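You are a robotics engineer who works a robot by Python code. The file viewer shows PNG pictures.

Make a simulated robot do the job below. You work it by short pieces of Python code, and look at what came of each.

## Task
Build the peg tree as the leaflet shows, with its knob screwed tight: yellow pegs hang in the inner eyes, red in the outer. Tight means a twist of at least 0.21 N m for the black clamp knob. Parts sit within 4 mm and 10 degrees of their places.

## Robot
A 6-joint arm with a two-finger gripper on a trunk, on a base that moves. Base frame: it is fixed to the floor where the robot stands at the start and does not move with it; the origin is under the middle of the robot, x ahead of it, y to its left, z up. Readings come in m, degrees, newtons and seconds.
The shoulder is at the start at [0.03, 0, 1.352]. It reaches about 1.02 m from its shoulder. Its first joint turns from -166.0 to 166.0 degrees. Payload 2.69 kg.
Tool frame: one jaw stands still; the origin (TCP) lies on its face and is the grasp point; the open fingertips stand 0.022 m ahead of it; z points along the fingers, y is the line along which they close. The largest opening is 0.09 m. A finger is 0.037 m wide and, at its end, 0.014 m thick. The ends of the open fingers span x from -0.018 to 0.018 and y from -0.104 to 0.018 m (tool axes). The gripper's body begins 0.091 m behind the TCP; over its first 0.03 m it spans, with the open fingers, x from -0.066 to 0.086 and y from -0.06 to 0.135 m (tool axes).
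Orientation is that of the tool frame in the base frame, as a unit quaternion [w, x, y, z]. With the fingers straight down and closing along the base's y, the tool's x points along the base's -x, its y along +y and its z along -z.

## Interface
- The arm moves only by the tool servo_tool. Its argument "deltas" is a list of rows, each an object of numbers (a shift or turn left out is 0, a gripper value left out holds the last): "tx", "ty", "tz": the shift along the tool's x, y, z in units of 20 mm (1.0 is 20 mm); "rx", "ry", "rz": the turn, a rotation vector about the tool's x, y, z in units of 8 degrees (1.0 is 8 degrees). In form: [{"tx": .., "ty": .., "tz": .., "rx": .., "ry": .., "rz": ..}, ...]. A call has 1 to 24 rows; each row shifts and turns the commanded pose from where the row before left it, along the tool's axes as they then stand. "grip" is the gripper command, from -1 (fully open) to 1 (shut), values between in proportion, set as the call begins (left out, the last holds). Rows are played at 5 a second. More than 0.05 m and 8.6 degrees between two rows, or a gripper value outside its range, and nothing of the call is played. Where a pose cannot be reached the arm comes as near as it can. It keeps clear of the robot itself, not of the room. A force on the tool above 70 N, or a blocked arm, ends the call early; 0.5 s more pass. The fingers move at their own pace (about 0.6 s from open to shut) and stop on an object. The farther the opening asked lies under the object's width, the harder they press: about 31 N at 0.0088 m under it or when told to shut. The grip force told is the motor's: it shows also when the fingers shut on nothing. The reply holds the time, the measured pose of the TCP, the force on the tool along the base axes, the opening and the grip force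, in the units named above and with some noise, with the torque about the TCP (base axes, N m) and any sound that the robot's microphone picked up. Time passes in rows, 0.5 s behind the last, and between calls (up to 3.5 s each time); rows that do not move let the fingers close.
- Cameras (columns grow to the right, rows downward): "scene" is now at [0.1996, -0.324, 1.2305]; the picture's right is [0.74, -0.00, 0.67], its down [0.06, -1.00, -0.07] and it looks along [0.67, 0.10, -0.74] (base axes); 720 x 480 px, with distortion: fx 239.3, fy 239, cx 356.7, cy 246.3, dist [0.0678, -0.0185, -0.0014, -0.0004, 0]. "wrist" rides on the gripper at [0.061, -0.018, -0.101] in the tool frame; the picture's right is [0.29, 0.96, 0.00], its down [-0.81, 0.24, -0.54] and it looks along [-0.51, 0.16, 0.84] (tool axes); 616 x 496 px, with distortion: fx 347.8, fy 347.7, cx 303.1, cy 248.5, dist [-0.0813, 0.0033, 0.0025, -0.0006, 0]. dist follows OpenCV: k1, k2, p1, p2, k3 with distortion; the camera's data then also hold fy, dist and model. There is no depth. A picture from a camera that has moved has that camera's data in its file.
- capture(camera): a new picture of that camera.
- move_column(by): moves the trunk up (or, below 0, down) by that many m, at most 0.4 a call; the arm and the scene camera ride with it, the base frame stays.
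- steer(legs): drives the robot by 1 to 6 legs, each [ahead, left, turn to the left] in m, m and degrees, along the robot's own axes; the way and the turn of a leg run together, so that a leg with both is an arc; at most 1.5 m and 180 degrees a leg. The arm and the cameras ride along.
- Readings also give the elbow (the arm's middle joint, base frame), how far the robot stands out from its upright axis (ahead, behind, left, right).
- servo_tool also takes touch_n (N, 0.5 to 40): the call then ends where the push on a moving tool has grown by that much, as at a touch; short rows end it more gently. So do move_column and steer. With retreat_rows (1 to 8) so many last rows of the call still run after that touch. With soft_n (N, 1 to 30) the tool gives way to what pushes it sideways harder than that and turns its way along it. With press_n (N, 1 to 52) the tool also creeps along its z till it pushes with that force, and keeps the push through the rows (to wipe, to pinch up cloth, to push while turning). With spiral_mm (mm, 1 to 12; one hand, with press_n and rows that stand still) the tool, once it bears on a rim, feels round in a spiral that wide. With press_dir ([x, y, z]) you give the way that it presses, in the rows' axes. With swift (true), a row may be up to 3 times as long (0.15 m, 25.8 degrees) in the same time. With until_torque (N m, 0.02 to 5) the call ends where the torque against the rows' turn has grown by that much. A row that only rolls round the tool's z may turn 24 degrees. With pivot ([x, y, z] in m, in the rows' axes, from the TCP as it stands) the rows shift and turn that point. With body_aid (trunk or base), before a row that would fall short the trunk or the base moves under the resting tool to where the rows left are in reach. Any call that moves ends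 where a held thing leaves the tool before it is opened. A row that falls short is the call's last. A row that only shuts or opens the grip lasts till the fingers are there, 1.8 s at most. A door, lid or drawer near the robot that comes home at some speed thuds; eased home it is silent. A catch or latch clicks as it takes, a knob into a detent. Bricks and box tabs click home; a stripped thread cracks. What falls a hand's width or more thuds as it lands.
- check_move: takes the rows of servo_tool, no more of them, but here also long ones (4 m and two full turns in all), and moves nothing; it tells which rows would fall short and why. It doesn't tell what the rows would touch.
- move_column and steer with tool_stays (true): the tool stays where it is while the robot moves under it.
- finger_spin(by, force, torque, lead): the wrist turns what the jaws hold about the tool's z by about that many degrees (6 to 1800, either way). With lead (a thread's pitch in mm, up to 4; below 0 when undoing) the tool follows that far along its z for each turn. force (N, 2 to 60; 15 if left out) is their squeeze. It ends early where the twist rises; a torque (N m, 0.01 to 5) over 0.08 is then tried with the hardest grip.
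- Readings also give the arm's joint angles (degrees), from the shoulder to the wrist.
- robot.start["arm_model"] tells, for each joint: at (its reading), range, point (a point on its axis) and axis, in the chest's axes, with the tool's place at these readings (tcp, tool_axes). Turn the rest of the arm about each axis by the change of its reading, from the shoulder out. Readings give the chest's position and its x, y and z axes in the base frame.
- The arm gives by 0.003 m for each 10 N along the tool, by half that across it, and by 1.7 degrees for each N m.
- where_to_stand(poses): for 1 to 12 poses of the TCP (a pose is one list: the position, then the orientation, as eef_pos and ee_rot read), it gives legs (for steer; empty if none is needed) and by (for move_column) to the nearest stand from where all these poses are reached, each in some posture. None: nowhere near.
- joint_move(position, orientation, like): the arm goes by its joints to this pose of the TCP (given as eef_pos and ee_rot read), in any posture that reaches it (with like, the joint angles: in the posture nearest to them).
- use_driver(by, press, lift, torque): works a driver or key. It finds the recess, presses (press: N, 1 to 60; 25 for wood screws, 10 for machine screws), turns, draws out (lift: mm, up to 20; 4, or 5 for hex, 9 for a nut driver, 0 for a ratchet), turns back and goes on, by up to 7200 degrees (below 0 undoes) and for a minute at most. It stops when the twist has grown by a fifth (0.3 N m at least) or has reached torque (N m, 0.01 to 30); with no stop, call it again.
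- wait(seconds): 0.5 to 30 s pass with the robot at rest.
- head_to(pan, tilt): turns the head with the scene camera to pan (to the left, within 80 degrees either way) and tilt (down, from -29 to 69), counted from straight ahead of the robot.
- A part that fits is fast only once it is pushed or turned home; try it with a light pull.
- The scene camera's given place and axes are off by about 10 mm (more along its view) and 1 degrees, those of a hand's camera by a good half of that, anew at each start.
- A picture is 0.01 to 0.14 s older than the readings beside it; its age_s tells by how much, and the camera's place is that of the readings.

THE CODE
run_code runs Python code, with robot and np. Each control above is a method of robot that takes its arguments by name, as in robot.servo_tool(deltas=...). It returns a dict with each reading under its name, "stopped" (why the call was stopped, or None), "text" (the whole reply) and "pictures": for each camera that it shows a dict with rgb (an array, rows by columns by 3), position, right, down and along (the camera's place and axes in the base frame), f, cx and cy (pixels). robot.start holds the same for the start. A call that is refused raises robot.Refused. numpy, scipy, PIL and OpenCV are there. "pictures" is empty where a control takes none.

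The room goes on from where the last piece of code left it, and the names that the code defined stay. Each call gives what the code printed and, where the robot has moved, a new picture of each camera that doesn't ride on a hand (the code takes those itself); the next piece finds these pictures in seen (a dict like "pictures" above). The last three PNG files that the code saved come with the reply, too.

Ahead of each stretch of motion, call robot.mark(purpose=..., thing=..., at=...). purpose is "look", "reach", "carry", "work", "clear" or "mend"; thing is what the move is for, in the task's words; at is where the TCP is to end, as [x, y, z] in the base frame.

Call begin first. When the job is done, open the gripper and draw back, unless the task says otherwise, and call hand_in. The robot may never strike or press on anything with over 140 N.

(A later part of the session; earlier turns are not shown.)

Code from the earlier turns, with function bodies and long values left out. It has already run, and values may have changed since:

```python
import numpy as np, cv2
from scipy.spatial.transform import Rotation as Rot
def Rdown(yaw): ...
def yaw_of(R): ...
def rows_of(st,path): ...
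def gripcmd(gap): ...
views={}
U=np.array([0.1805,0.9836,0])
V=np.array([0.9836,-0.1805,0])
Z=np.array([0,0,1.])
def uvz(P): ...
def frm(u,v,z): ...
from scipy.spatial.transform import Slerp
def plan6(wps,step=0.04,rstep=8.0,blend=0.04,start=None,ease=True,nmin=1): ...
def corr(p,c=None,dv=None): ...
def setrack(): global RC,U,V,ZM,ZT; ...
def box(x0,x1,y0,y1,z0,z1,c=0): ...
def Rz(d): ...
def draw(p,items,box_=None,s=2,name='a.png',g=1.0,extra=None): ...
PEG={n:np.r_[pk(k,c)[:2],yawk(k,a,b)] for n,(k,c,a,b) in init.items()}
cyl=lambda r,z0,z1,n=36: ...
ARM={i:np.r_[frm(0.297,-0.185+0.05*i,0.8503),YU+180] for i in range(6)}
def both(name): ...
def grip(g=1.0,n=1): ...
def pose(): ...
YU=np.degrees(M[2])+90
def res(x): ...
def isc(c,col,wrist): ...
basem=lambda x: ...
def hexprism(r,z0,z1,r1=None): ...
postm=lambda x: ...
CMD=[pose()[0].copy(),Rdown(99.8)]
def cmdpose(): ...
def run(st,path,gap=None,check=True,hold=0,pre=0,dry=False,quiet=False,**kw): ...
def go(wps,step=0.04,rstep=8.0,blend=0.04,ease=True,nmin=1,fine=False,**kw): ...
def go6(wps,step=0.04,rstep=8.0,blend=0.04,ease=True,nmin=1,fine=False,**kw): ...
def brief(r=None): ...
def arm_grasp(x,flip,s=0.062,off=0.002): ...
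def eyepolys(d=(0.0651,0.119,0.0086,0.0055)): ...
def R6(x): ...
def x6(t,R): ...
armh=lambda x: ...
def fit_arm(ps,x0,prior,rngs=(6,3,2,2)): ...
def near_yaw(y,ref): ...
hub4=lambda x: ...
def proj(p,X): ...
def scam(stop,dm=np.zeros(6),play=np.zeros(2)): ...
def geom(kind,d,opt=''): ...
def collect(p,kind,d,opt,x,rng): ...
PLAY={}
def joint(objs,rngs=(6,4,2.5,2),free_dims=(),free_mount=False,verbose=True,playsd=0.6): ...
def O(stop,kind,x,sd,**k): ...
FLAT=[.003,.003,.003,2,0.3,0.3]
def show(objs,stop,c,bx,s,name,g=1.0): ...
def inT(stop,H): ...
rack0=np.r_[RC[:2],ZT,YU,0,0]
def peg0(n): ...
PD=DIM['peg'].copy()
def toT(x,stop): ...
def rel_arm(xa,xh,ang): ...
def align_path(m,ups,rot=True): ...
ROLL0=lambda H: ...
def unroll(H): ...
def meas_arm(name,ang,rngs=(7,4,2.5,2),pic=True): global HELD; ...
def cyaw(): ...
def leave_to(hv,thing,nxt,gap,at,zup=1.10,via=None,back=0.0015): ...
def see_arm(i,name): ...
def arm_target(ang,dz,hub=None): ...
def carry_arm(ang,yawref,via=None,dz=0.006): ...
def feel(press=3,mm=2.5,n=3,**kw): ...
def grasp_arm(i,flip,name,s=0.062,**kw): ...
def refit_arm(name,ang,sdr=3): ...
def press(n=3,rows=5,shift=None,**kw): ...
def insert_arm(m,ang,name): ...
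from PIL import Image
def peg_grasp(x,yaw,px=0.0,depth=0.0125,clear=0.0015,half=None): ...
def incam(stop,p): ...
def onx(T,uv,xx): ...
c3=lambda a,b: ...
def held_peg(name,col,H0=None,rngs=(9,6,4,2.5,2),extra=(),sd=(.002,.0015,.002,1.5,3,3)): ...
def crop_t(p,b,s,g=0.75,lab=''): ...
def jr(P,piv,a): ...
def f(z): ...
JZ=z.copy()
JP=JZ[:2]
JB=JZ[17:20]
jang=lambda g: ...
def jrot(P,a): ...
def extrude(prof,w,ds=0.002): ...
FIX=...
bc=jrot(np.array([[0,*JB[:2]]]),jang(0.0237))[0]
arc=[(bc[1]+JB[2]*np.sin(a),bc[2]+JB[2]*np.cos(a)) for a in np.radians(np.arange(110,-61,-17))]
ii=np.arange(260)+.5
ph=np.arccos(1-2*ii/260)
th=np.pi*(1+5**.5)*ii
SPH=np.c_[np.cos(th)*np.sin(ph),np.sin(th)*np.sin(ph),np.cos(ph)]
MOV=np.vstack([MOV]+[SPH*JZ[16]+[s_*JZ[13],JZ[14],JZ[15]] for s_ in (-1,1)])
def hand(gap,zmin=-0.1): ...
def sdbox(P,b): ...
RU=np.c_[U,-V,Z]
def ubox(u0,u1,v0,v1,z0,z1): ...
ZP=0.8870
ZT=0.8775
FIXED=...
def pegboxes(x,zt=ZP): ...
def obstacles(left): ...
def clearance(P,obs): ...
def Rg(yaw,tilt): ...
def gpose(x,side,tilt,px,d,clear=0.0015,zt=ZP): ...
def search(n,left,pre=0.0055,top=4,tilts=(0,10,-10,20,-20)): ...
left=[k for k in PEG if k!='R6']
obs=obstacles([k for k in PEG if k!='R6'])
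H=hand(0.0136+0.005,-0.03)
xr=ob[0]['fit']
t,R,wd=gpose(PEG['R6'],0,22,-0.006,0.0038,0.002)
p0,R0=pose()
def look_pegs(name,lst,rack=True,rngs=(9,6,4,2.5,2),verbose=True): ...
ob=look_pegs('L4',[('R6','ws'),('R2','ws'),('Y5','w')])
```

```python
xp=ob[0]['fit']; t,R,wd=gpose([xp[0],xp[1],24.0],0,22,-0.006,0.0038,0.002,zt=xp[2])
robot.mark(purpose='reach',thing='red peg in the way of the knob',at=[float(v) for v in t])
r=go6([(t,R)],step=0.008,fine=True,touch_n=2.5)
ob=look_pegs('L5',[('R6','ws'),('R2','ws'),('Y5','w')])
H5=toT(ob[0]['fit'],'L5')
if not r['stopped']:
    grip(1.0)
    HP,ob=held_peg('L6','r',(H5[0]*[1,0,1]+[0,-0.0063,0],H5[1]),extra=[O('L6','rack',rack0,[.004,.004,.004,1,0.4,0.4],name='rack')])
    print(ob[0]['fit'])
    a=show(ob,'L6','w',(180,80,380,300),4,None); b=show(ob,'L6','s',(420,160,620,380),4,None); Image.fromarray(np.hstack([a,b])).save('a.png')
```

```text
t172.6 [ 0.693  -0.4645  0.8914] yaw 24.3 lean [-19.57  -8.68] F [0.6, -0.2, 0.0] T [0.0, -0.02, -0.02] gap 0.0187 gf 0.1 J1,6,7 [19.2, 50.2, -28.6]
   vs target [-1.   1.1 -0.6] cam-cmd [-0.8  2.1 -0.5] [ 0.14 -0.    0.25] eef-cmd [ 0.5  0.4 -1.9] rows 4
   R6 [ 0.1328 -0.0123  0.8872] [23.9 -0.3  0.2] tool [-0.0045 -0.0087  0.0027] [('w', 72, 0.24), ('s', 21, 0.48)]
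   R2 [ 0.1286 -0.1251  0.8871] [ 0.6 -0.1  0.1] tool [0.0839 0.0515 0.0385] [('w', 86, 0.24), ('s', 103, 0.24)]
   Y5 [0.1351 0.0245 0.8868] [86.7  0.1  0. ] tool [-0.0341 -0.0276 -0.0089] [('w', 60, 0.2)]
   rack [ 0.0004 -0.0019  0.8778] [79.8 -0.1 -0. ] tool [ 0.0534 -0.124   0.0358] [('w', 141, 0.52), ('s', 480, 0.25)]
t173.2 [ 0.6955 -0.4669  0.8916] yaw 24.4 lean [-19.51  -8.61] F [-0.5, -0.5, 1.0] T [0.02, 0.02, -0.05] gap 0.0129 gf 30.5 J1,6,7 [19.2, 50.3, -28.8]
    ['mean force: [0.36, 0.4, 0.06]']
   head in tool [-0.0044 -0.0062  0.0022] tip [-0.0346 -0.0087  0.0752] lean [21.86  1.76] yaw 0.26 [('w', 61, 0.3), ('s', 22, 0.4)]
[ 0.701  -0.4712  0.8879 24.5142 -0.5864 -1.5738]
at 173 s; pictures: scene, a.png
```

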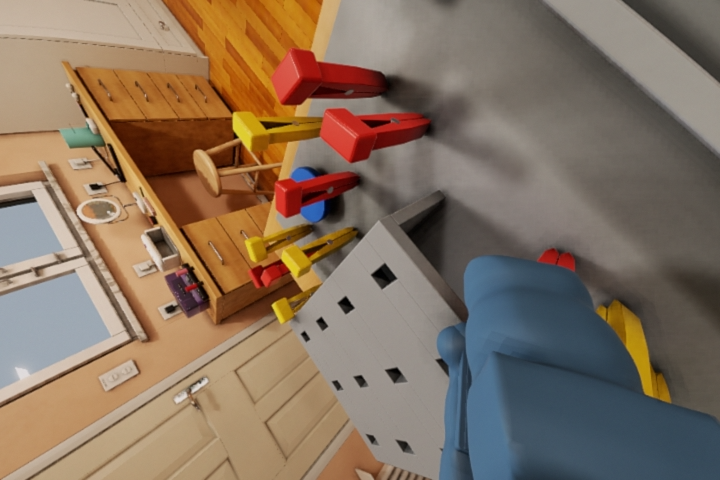

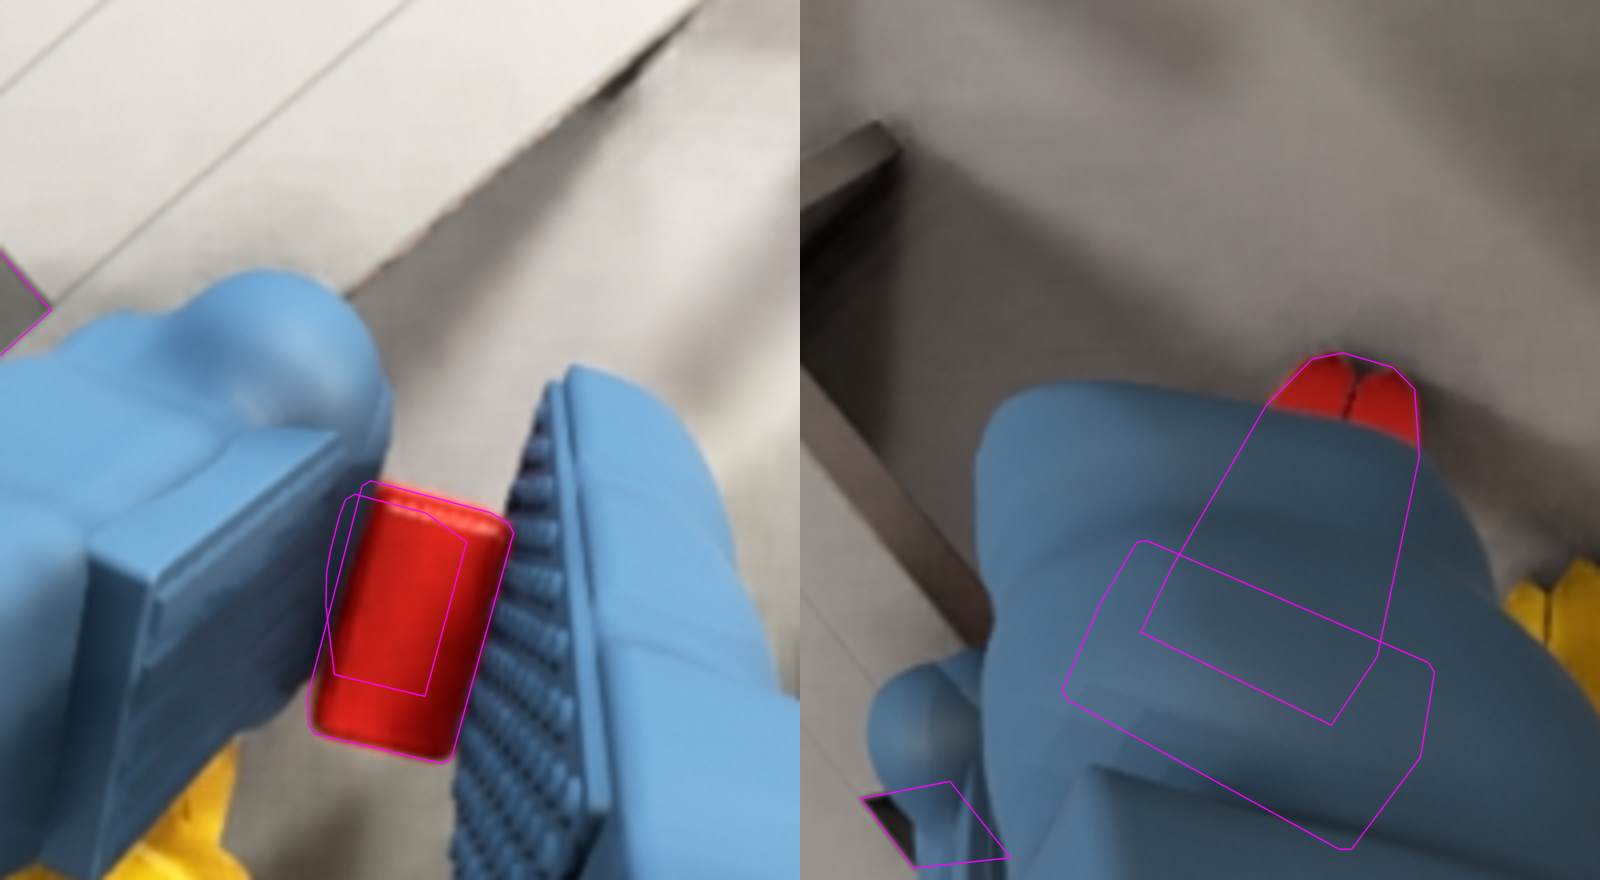

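```python
def tool_for_peg(H,tip,yawp,R):
    return np.array(tip)-R@(H[0]+H[1]@[0,0,-PD[3]])
t0,R0=cmdpose(); Rn=Rg(YU,22); hole=frm(0.0276,0.06,ZT)
tp=tool_for_peg(HP,hole+[0,0,0.005],YU,Rn)
robot.mark(purpose='carry',thing='red peg in the way of the knob',at=[float(v) for v in tp-[0,0,0.059]])
go6([(t0+[0,0,0.02],R0),(t0+[0,0,0.098],R0),(tp+[0,0,0.012],Rn),(tp,Rn)],step=0.03,blend=0.012)
HP,ob=held_peg('L7','r',HP,extra=[O('L7','rack',rack0,[.004,.004,.004,1,0.4,0.4],name='rack')],sd=(.001,.0005,.001,1,2,2))
xr=ob[1]['fit']; xp=ob[0]['fit']; print(xp,xr,ob[1]['q'])
tip=xp[:3]+R6(xp)@[0,0,-PD[3]]; hl=xr[:3]+R6(xr)@[0.02755,-0.06,0]; print('tip-hole',R6(xr).T@(tip-hl),uvz(hl))
a=show(ob,'L7','w',(180,80,380,300),4,None); b=show(ob,'L7','s',(420,160,620,380),4,None); Image.fromarray(np.hstack([a,b])).save('a.png')
```

```text
t176.3 [ 0.7441 -0.5904  0.9639] yaw 80.0 lean [ -3.97 -21.09] F [-0.5, -0.8, 0.1] T [-0.02, 0.01, 0.04] gap 0.0129 gf 31.2 J1,6,7 [26.1, 39.1, -79.1]
   vs target [ 1.  -0.7 -1.3] cam-cmd [ 1.  -0.7 -1.3] [0.05 0.24 0.05] eef-cmd [ 1.3 -1.1 -1.4] rows 13
   head in tool [-0.0048 -0.0057  0.0025] tip [-0.0344 -0.0084  0.0757] lean [21.51  1.97] yaw 0.44 [('w', 34, 0.42), ('s', 23, 0.59)]
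[ 0.7503 -0.588   0.9598 80.3678 -0.049  -1.7222] [ 0.6877 -0.605   0.8773 79.72    0.0523  0.1268] [('w', 455, 0.2), ('s', 346, 0.34)]
tip-hole [ 0.0005 -0.0009  0.0036] [0.0263 0.0596 0.8772]
at 176 s; pictures: scene, a.png
```

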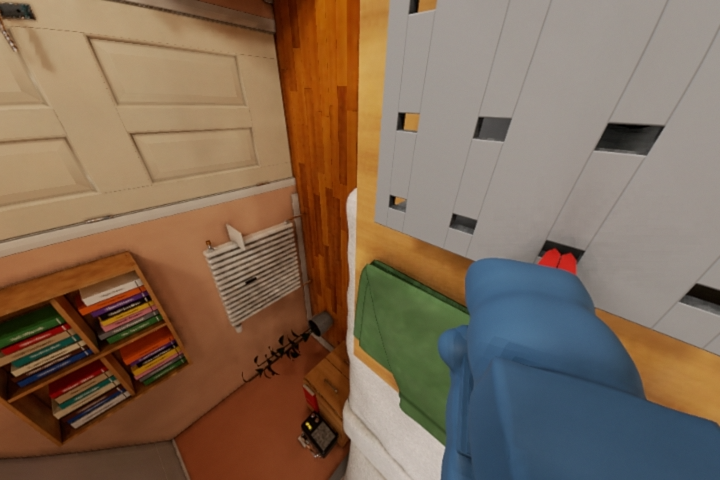

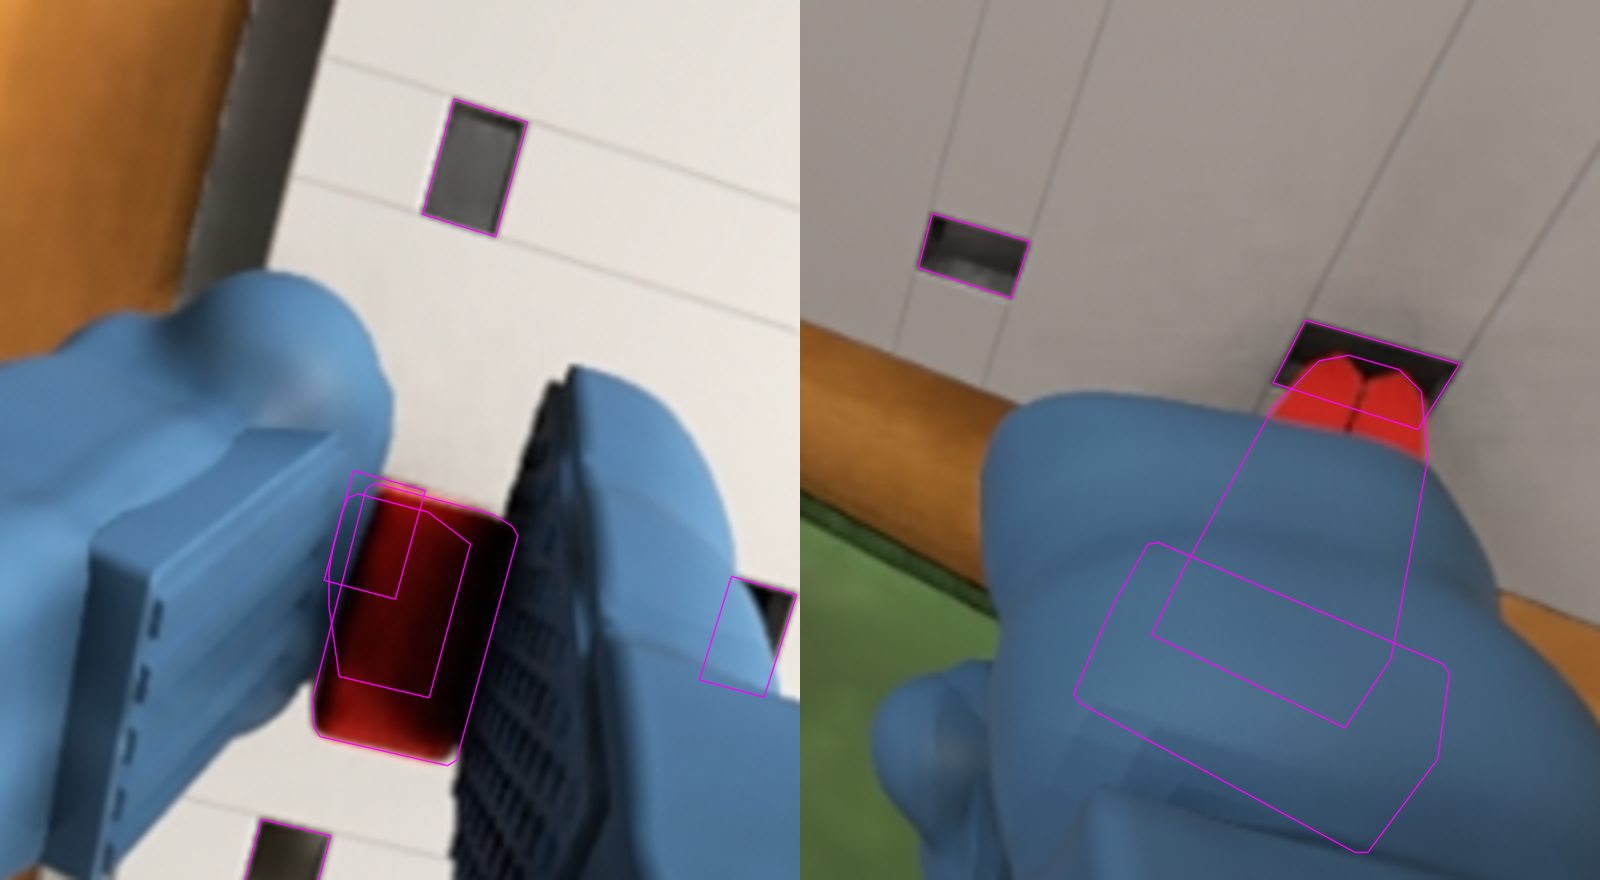

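```python
def peg_path(xp,hl,Rh,hs,k=1.0):
    t,R=pose(); Rp=R6(xp)
    if Rp[:,0]@Rh[:,0]<0: Rh=Rh@Rz(180)
    if abs(Rp[:,0]@Rh[:,0])<0.8: raise RuntimeError('peg crosswise')
    rv=Rot.from_matrix(Rh@Rp.T).as_rotvec()*k; dR=Rot.from_rotvec(rv).as_matrix(); tip=xp[:3]+Rp@[0,0,-PD[3]]
    return [(hl+Rh[:,2]*h-dR@(tip-t),dR@CMD[1]) for h in hs]
P=peg_path(xp,hl,R6(xr),[0.003,0.001,-0.001,-0.004,-0.009,-0.014,-0.019,-0.024,-0.029,-0.034,-0.039,-0.044,-0.049,-0.0525],0.8)
print([round((hand(0.013)@R.T+t)[:,2].min()-xr[2],4) for t,R in P[-2:]])
r=run((pose()[0],CMD[1].copy()),P,touch_n=2.5)
HP2,ob=held_peg('L8','r',HP,extra=[O('L8','rack',rack0,[.004,.004,.004,1,0.4,0.4],name='rack')],sd=(.001,.0005,.001,1,2,2)); print(ob[0]['fit'],uvz(ob[0]['fit'][:3]))
show(ob,'L8','w',None,1.5,'a.png');
```

```text
[np.float64(0.0068), np.float64(0.0033)]
t179.2 [ 0.7437 -0.5902  0.9287] yaw 79.9 lean [ -5.04 -20.92] F [0.0, -0.5, -0.5] T [-0.05, 0.04, -0.01] gap 0.0129 gf 31.0 J1,6,7 [25.9, 38.5, -77.1]
    ["stopped in row 12: the force on the tool changed by as much as was asked; the commanded pose now lies on the row's line, as far along as the tool got"]
   vs target [-1.4  0.7 20.8] cam-cmd [-0.7  0.2  0. ] [-0.   -0.34  0.  ] eef-cmd [0.2 0.7 1. ] rows 14
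   head in tool [-0.0048 -0.0044  0.0027] tip [-0.036  -0.005   0.0753] lean [22.68  0.48] yaw 0.88 [('w', 39, 0.2)]
[ 0.7485 -0.5877  0.9243 80.2395 -1.302   0.6819] [0.0267 0.0564 0.9243]
at 179 s; pictures: scene, a.png
```

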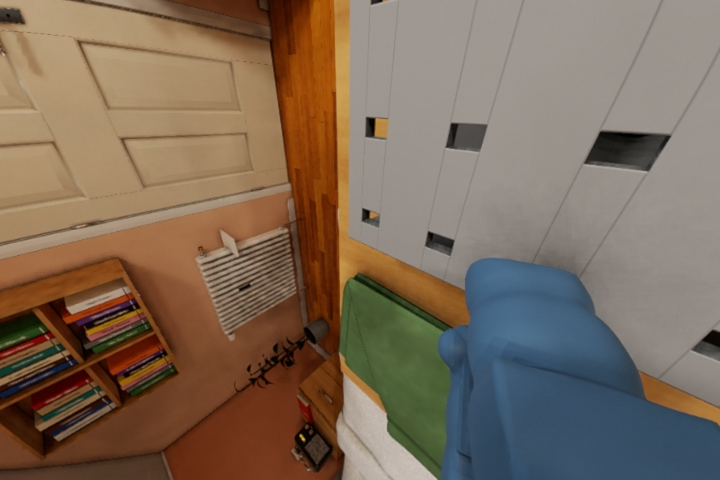

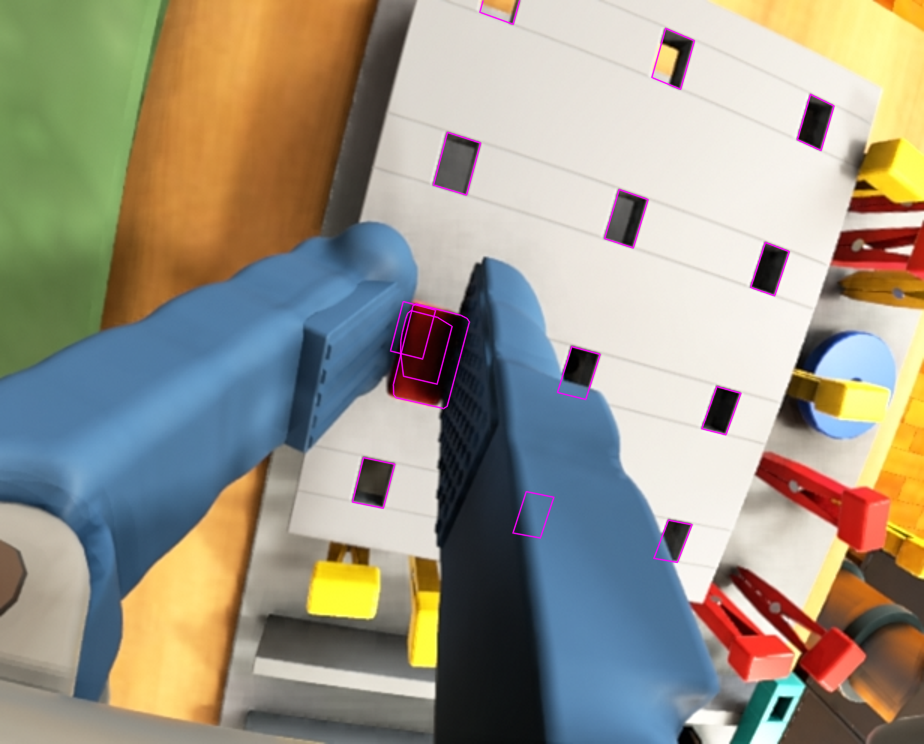

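```python
xr2=ob[1]['fit']; hl2=xr2[:3]+R6(xr2)@[0.02755,-0.06,0]; xp2=inT('L8',HP); Rp=R6(xp2)
dep=xp2[2]-hl2[2]; print('shank at rim - hole',R6(xr2).T@(xp2[:3]-Rp[:,2]*dep-hl2),dep)
h0=dep-PD[3]
P=peg_path(xp2,hl2,R6(xr2),list(np.linspace(h0-0.004,-0.0530,5)),0.6)
r=run((pose()[0],CMD[1].copy()),P,touch_n=3.5)
```

```text
shank at rim - hole [0.0007 0.0004 0.    ] 0.04718336738853124
t180.5 [ 0.7454 -0.5915  0.908 ] yaw 80.1 lean [ -5.45 -20.62] F [0.1, 2.1, 0.2] T [0.07, -0.04, 0.02] gap 0.0129 gf 30.7 J1,6,7 [26.1, 38.0, -76.7]
   vs target [ 1.2 -0.4  0.4] cam-cmd [ 0.7 -0.3  0.4] [ 0.32 -0.31  0.14] eef-cmd [ 1.8 -0.8  0.4] rows 5
at 180 s; pictures: scene
```

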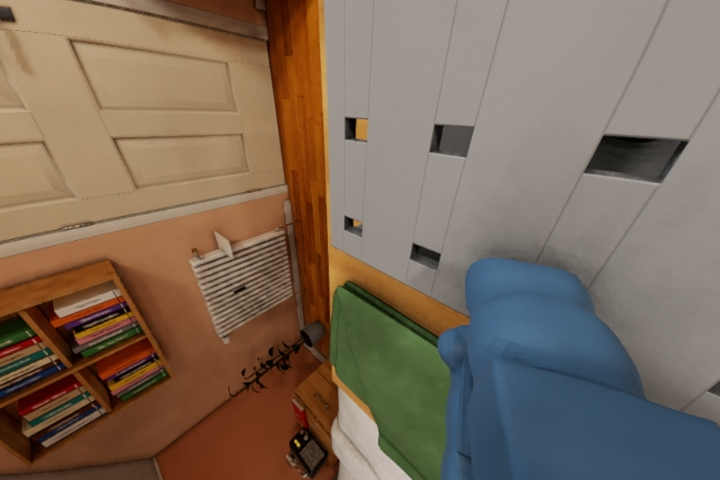

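```python
def arm_end_grasp(x,s=0.134,off=0.0015):
    g=arm_grasp(x,False,s,off); return (g[0],g[1],x[2]+0.003,g[3])
g=arm_end_grasp(ARM[0]); print(g,uvz(g[:3]))
left=[k for k in PEG if k!='R6']
print({k:round(float(v)*1000,1) for k,v in clearance(hand(0.025)@Rdown(g[3]).T+g[:3],obstacles(left)).items()})
t0,R0=cmdpose(); Rd=Rdown(g[3])
robot.mark(purpose='clear',thing='red peg in the way of the knob',at=[float(v) for v in t0+[0,0,0.04]])
grip(gripcmd(0.025))
robot.mark(purpose='reach',thing='teal arm',at=[float(v) for v in g[:3]])
a=t0+R0[:,1]*0.0015
go6([(a+[0,0,0.004],R0),(a+[0,0,0.05],R0),(np.array([g[0],g[1],0.96]),Rd),(np.array([g[0],g[1],0.922]),Rd)],blend=0.02)
both('M1')
ob=[O('M1','arm',np.r_[ARM[0],0,0],FLAT,name='arm'),O('M1','rack',rack0,[.004,.004,.004,1,0.4,0.4],name='rack')]+[O('M1','peg',np.r_[PEG[n][:2],ZP,PEG[n][2],0,0],[.003,.003,.002,4,0.5,0.5],opt=n[0].lower(),name=n) for n in ('R1','R2','Y1')]
joint(ob,rngs=(9,6,4,2.5,2)); PLAY['last']=PLAY['M1']
for o in ob: print(o['name'],uvz(o['fit'][:3]))
show(ob,'M1','w',None,2,'w.png');
```

```text
(np.float64(0.524511967406268), np.float64(-0.40886443007348267), np.float64(0.8535447637027014), np.float64(79.74611203548653)) [ 0.1634 -0.1955  0.8535]
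{'rail1': 11.2, 'Y1': 69.4, 'R1': 6.5, 'R2': 13.5}
t181.1 [ 0.7445 -0.594   0.9076] yaw 80.3 lean [ -5.59 -20.94] F [1.1, 0.1, 0.5] T [0.05, -0.01, -0.05] gap 0.0248 gf 0.1 J1,6,7 [26.0, 38.0, -76.1]
    ['mean force: [0.14, 0.98, -0.03]']
t183.7 [ 0.5275 -0.4073  0.9213] yaw 79.7 lean [ 0.08 -0.4 ] F [0.2, -0.2, -0.3] T [-0.03, 0.0, 0.01] gap 0.0248 gf 0.0 J1,6,7 [28.9, 7.6, -106.9]
   vs target [ 3.   1.6 -0.7] cam-cmd [ 3.   1.6 -0.7] [-0.4  -0.08 -0.02] eef-cmd [ 2.4  0.8 -0.5] rows 11
M1 arm arm [  0.5567  -0.2769   0.8513 260.8492  -0.088   -0.0785] [('w', 291, 0.26), ('s', 250, 0.2)]
M1 rack rack [ 0.6886 -0.605   0.8777 79.5936  0.1434  0.0576] [('s', 591, 0.24)]
M1 peg R1 [ 0.5498 -0.4518  0.8874 52.2663 -0.031  -0.1019] [('w', 72, 0.21), ('s', 74, 0.18)]
M1 peg R2 [ 0.5908 -0.4567  0.8874  0.4274  0.0617  0.0368] [('w', 90, 0.28), ('s', 50, 0.18)]
M1 peg Y1 [ 0.5086 -0.5014  0.8882 -7.8486  0.028  -0.1085] [('s', 77, 0.11)]
play {'M1': [0.02, 0.11]}
arm [ 0.2989 -0.187   0.8513]
rack [-0.0009  0.0004  0.8777]
R1 [ 0.1256 -0.1631  0.8874]
R2 [ 0.1279 -0.1219  0.8874]
Y1 [ 0.0694 -0.195   0.8882]
at 184 s; pictures: scene, w.png
```

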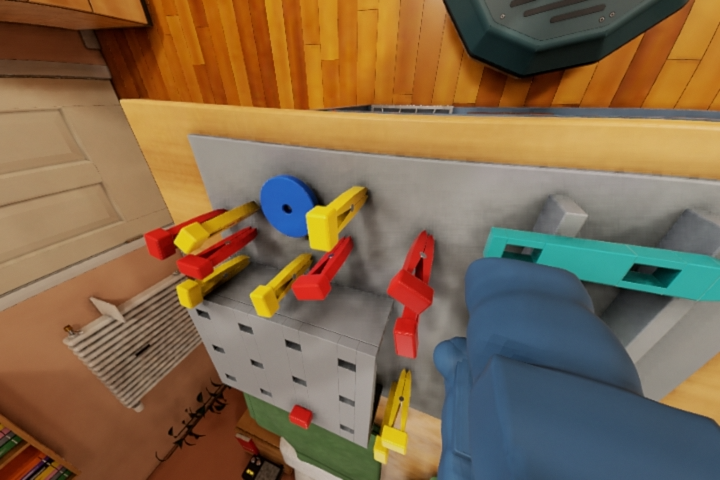

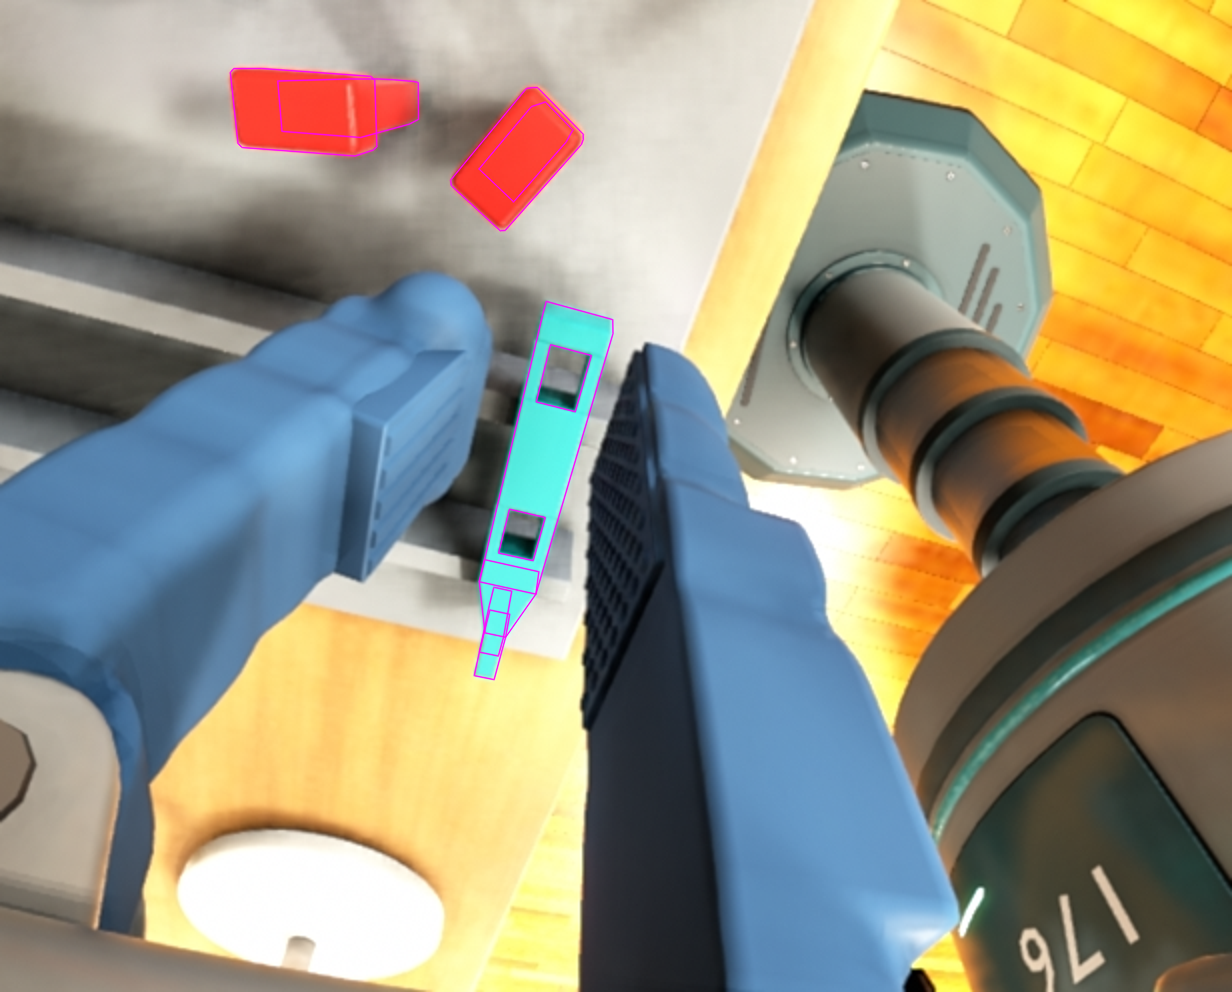

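```python
ARM[0]=ob[0]['fit'][:4].copy()
g=arm_end_grasp(ARM[0],0.134,0.0017)
r=go([(g[0],g[1],g[2]+0.035,g[3]),g],step=0.016,blend=0.008,fine=True)
assert not r['stopped']
both('M2'); ob=[O('M2','arm',np.r_[ARM[0],0,0],FLAT,name='arm')]; joint(ob,rngs=(9,6,4,2.5,2)); print(toT(ob[0]['fit'],'M2'))
H=toT(ob[0]['fit'],'M2'); e=H[0]+H[1]@[0.135,0,0]; print('end',e)
if abs(e[0])<0.003 and -0.0135<e[1]<-0.0088 and 0.001<e[2]<0.005:
    grip(1.0)
    both('M3'); ob=[O('M3','arm',inT('M3',(np.array([H[0][0],-0.0088,H[0][2]]),np.diag([1,-1,-1.]))),[.002,.001,.002,1,1.0,0.1])]
    joint(ob,rngs=(9,5,3,2)); PLAY['last']=PLAY['M3']; HELD=toT(ob[0]['fit'],'M3'); print(HELD)
    show(ob,'M3','w',None,1.5,'b.png')
```

```text
t185.3 [ 0.522  -0.4065  0.8553] yaw 80.8 lean [-0.14  0.14] F [0.0, 0.0, 0.2] T [0.01, 0.01, 0.02] gap 0.0248 gf 0.0 J1,6,7 [29.3, -0.7, -109.5]
   vs target [-2.4  0.9  1. ] cam-cmd [-0.1  2.1  0.5] [ 0.14  0.14 -0.07] eef-cmd [-1.4  1.1  2. ] rows 6
M2 arm arm [  0.5554  -0.2768   0.8517 260.9388   0.0131   0.0126] [('w', 328, 0.29)]
play {'M2': [0.02, 0.11]}
(array([-0.1334, -0.0122,  0.0039]), array([[ 1.    , -0.0027, -0.0019],
       [-0.0027, -1.    ,  0.003 ],
       [-0.0019, -0.003 , -1.    ]]))
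end [ 0.0016 -0.0126  0.0036]
t186.1 [ 0.5225 -0.4078  0.8558] yaw 80.7 lean [-0.34  0.11] F [-0.5, 0.8, 0.2] T [-0.02, 0.0, -0.01] gap 0.018 gf 31.1 J1,6,7 [29.4, -0.6, -109.6]
    ['mean force: [-0.1, -0.13, 0.05]']
M3 arm  [   0.5574   -0.2773    0.852  -101.5284   -0.1176   -0.3687] [('w', 304, 0.36)]
play {'M3': [0.02, 0.11]}
(array([-0.1345, -0.0134,  0.0038]), array([[ 0.9992,  0.0389, -0.0027],
       [ 0.0389, -0.9992, -0.0004],
       [-0.0027,  0.0003, -1.    ]]))
at 186 s; pictures: scene, b.png
```

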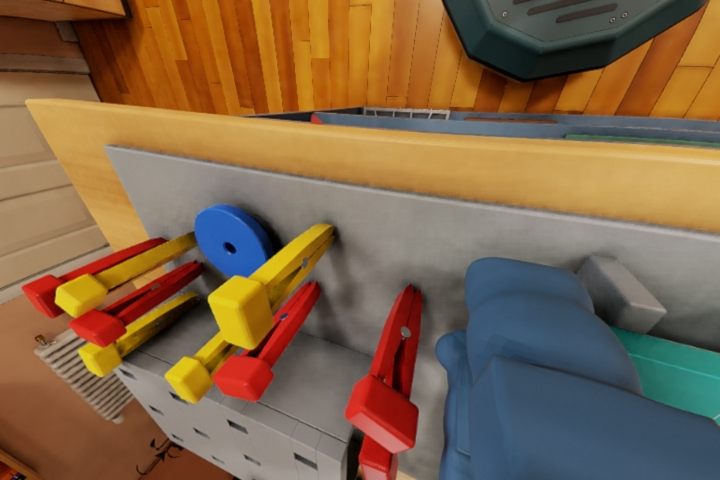

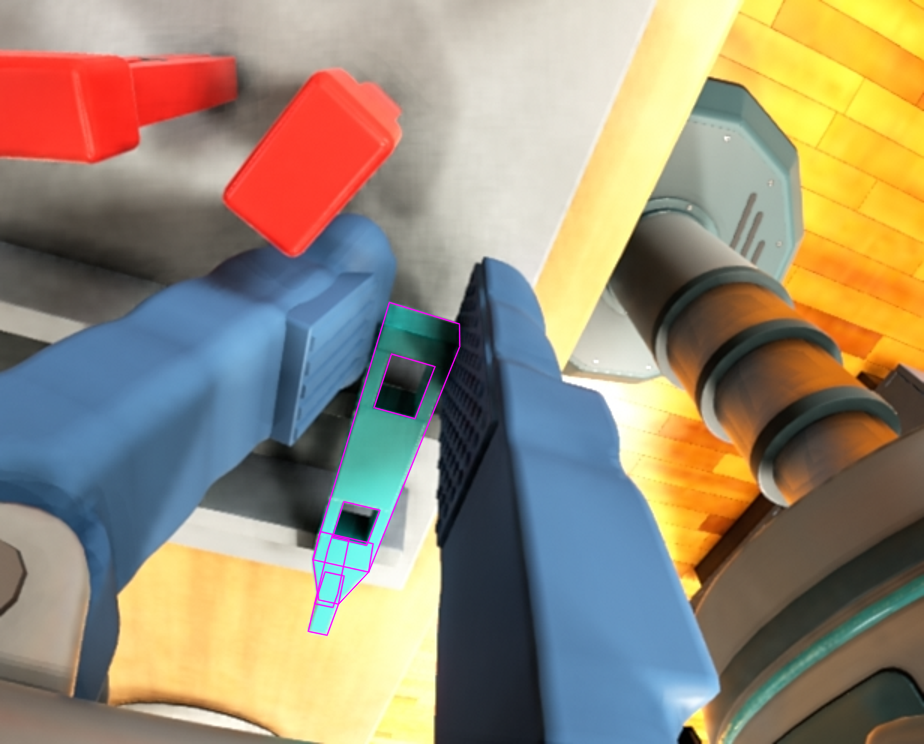

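```python
def rake_pose(u,v,alpha,ztip=0.814,pitch=3.6,H=None):
    """tool pose with the lower edge of the hook's inner face at (u,v,ztip); the beam runs alpha from +U toward -V"""
    H=HELD if H is None else H
    Ra=Rz(YU+alpha)@Rot.from_euler('y',-pitch,degrees=True).as_matrix()
    Rt=Ra@H[1].T; ta=frm(u,v,ztip)-Ra@np.array([0.010,0,-0.038]); return ta-Rt@H[0],Rt
te,Re=rake_pose(0.128,-0.053,5,0.8155); print(te,uvz(te),yaw_of(Re))
t0,R0=cmdpose(); y0=cyaw(); ye=yaw_of(Re); ye=ye-360 if ye>0 else ye
robot.mark(purpose='work',thing='black knob (rake it out from under the rack with a teal arm)',at=[float(v) for v in te])
mid=frm(0.225,-0.13,0.95)
st,path=plan6([(t0+[0,0,0.02],R0),(t0+U*0.004+[0,0,0.075],Rdown(y0-8)),(mid,Rdown((y0+ye)/2)),(np.r_[te[:2],0.95],Rdown(ye+2)),(np.r_[te[:2],0.915],Re),(te,Re)],0.035,8.0,0.015,start=cmdpose())
def armpts(H):
    P=np.vstack([np.array([[s,y,z] for s in np.arange(0,0.1351,0.003) for y in np.array([-1,1])*np.interp(s,[0.0216,0.0433],[0.0036,0.0094]) for z in (0,-0.0118)]),np.array([[s,y,z] for s in (0,0.01) for y in (-0.0036,0.0036) for z in np.arange(-0.038,0,0.003)])]); return P@H[1].T+H[0]
def pathclear(path,P,obs,st=None,n=3):
    best={}; Q=([st] if st else [])+list(path)
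    for i in range(1,len(Q)):
        sl=Slerp([0,1],Rot.from_matrix([Q[i-1][1],Q[i][1]]))
        for f_ in np.arange(1,n+1)/n:
            for k,v in clearance(P@sl(f_).as_matrix().T+Q[i-1][0]*(1-f_)+Q[i][0]*f_,obs).items():
                if v<best.get(k,(0.02,))[0]: best[k]=(v,i)
    return {k:(round(float(v[0])*1000,1),v[1]) for k,v in best.items()}
print(len(path),'hand',pathclear(path,hand(0.018,-0.06),obstacles(left),st),'arm',pathclear(path,armpts(HELD),obstacles(left),st))
run(st,path,dry=True)
```

```text
[ 0.6777 -0.3479  0.8646] [ 0.2503 -0.0555  0.8646] -92.88424004667776
27 hand {'rail1': (13.8, 1), 'R1': (3.9, 2), 'R2': (18.2, 1), 'rail2': (4.6, 27)} arm {'rail1': (6.8, 1), 'rail2': (6.7, 1), 'plate': (9.4, 26)}
27 every row is in reach
at 186 s; pictures: scene
```

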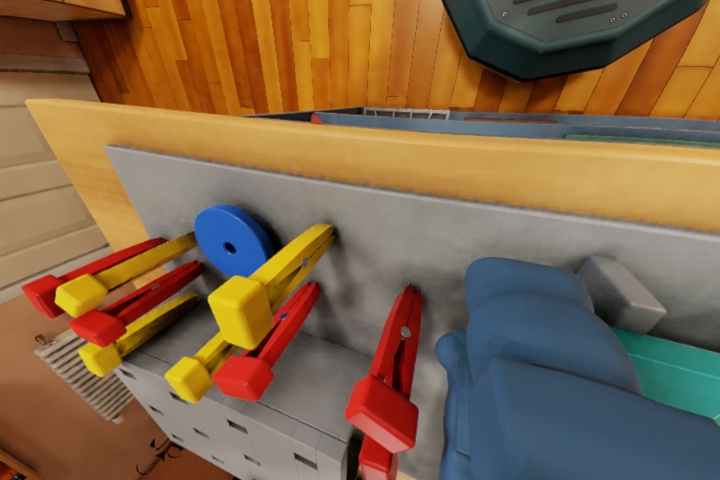

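```python
te2=te+[0,0,0.003]
st,path=plan6([(t0+U*0.006+[0,0,0.02],R0),(t0+U*0.016+[0,0,0.075],Rdown(y0-8)),(mid,Rdown((y0+ye)/2)),(np.r_[te[:2],0.95],Rdown(ye+2)),(np.r_[te[:2],0.915],Re),(te2,Re)],0.035,8.0,0.015,start=cmdpose())
print(pathclear(path,hand(0.018,-0.06),obstacles(left),st),pathclear(path,armpts(HELD),obstacles(left),st))
run(st,path)
def see_rake(name,pegs=('Y5','R2'),arm=True):
    global HELD
    both(name)
    ob=[O(name,'arm',inT(name,HELD),[.001,.002,.002,2,1.0,0.1],name='arm'),O(name,'rack',rack0,[.004,.004,.004,1,0.4,0.4],name='rack')]+[O(name,'peg',np.r_[PEG[n][:2],ZP,PEG[n][2],0,0],[.003,.003,.002,4,0.5,0.5],opt=n[0].lower(),name=n) for n in pegs]
    joint(ob,rngs=(10,6,4,2.5,2),verbose=False); PLAY['last']=PLAY[name]
    for o in ob: print('  ',o['name'],uvz(o['fit'][:3]),o['fit'][3:].round(1),o['q'])
    if arm: HELD=toT(ob[0]['fit'],name); print('   held',HELD[0],np.degrees(HELD[1][1:,0]).round(2))
    return ob
ob=see_rake('M4')
show(ob,'M4','w',None,2,'w.png',0.7); show(ob,'M4','s',None,2,'s.png',0.7);
```

```text
{'rail1': (11.9, 1), 'R1': (9.1, 1), 'R2': (19.4, 1), 'rail2': (7.6, 27)} {'rail1': (6.6, 1), 'rail2': (6.4, 1), 'plate': (9.4, 26)}
t192.5 [ 0.676  -0.3479  0.87  ] yaw -92.9 lean [0.29 3.47] F [0.7, 0.3, -0.4] T [0.03, -0.04, 0.0] gap 0.018 gf 30.8 J1,6,7 [15.5, 17.9, 66.6]
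   vs target [-1.6 -0.   2.4] cam-cmd [-1.6 -0.   2.4] [0.04 0.   0.03] eef-cmd [-0.3 -1.2  2. ] rows 27
   arm [ 0.1146 -0.0533  0.8581] [85.1 -3.1  0. ] [('w', 311, 0.32)]
   rack [-0.0021 -0.0005  0.8767] [79.8 -0.2  0. ] [('w', 52, 0.36)]
   Y5 [0.1344 0.0259 0.887 ] [86.8  0.   0. ] []
   R2 [ 0.1281 -0.1234  0.8874] [ 0.9 -0.  -0. ] [('w', 35, 0.11)]
   held [-0.1352 -0.0133  0.0037] [2.07 0.36]
at 193 s; pictures: scene, w.png, s.png
```

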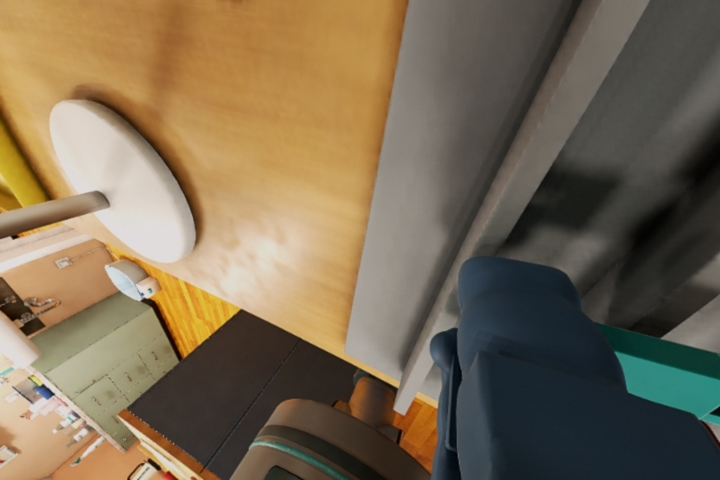

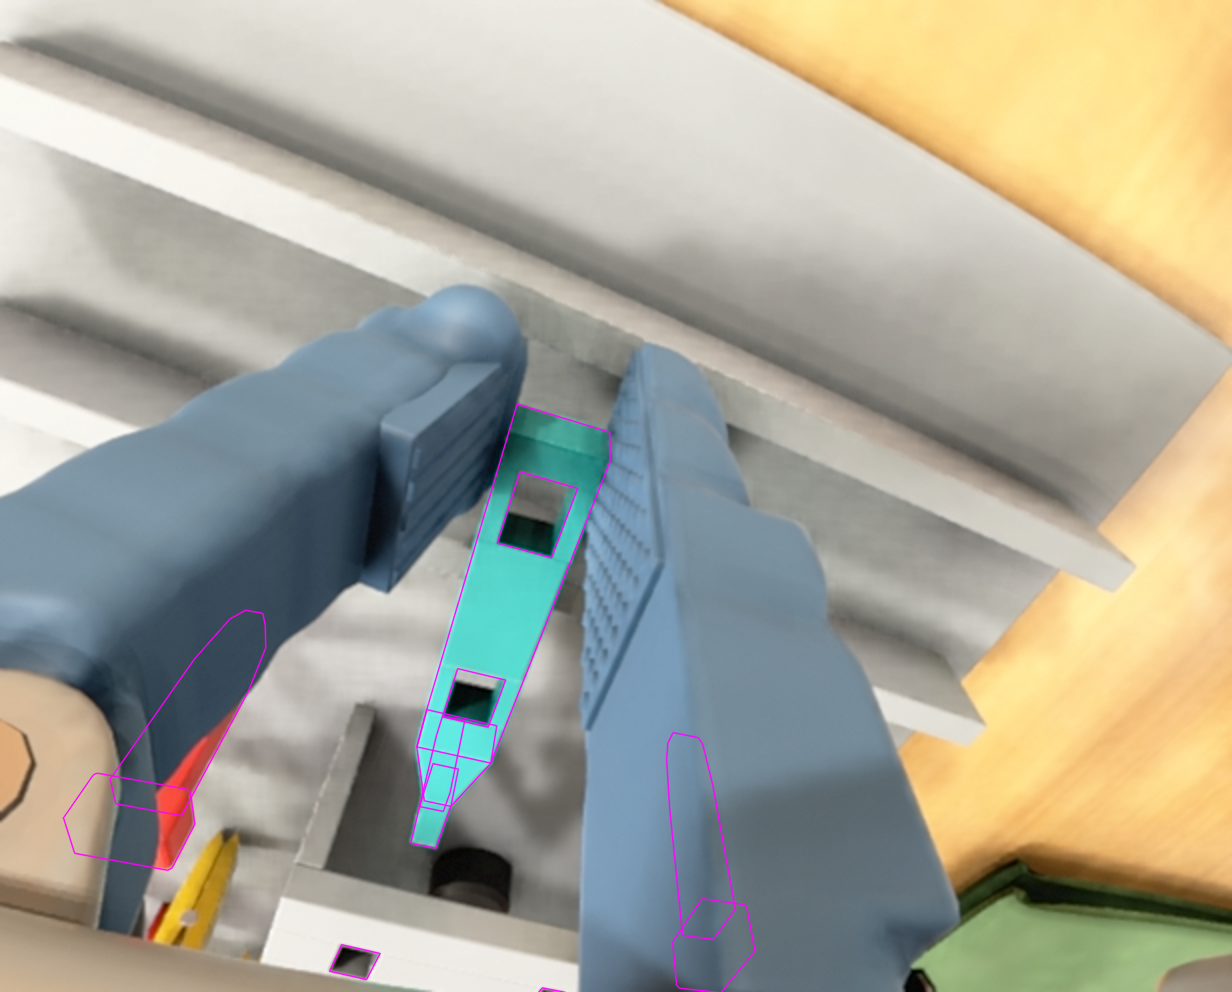

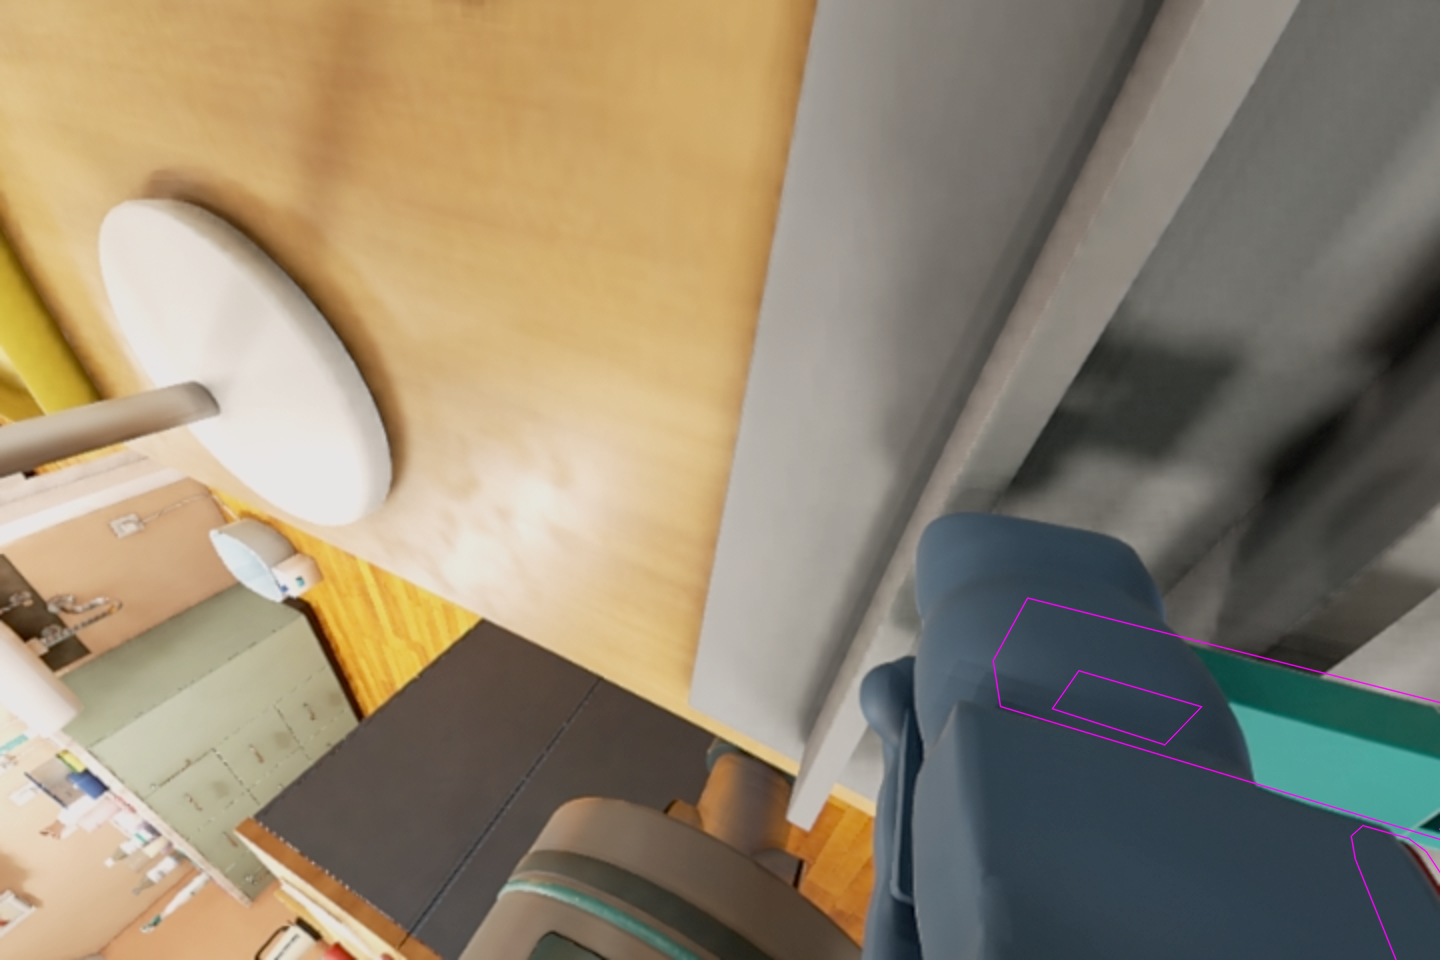

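```python
p=corr(views['M4']); K=frm(0.028,-0.0165,ZM)
a=crop_t(p,(195,400,285,475),10,0.45)
b=draw(p,[([cyl(0.016,0,0.017,40),cyl(0.016,0.0169,0.017,40)],np.eye(3),K),([box(-0.106,0.106,-0.085,0.085,0,0),box(0.106,0.106,-0.085,0.085,-0.0105,0),box(0.106,0.106,0.0775,0.085,-0.0697,0)],R6(ob[1]['fit']),ob[1]['fit'][:3])],(135,340,300,490),5,None,0.45)
Image.fromarray(np.hstack([a,b])).save('a.png')
```

```text
at 193 s; pictures: a.png
```

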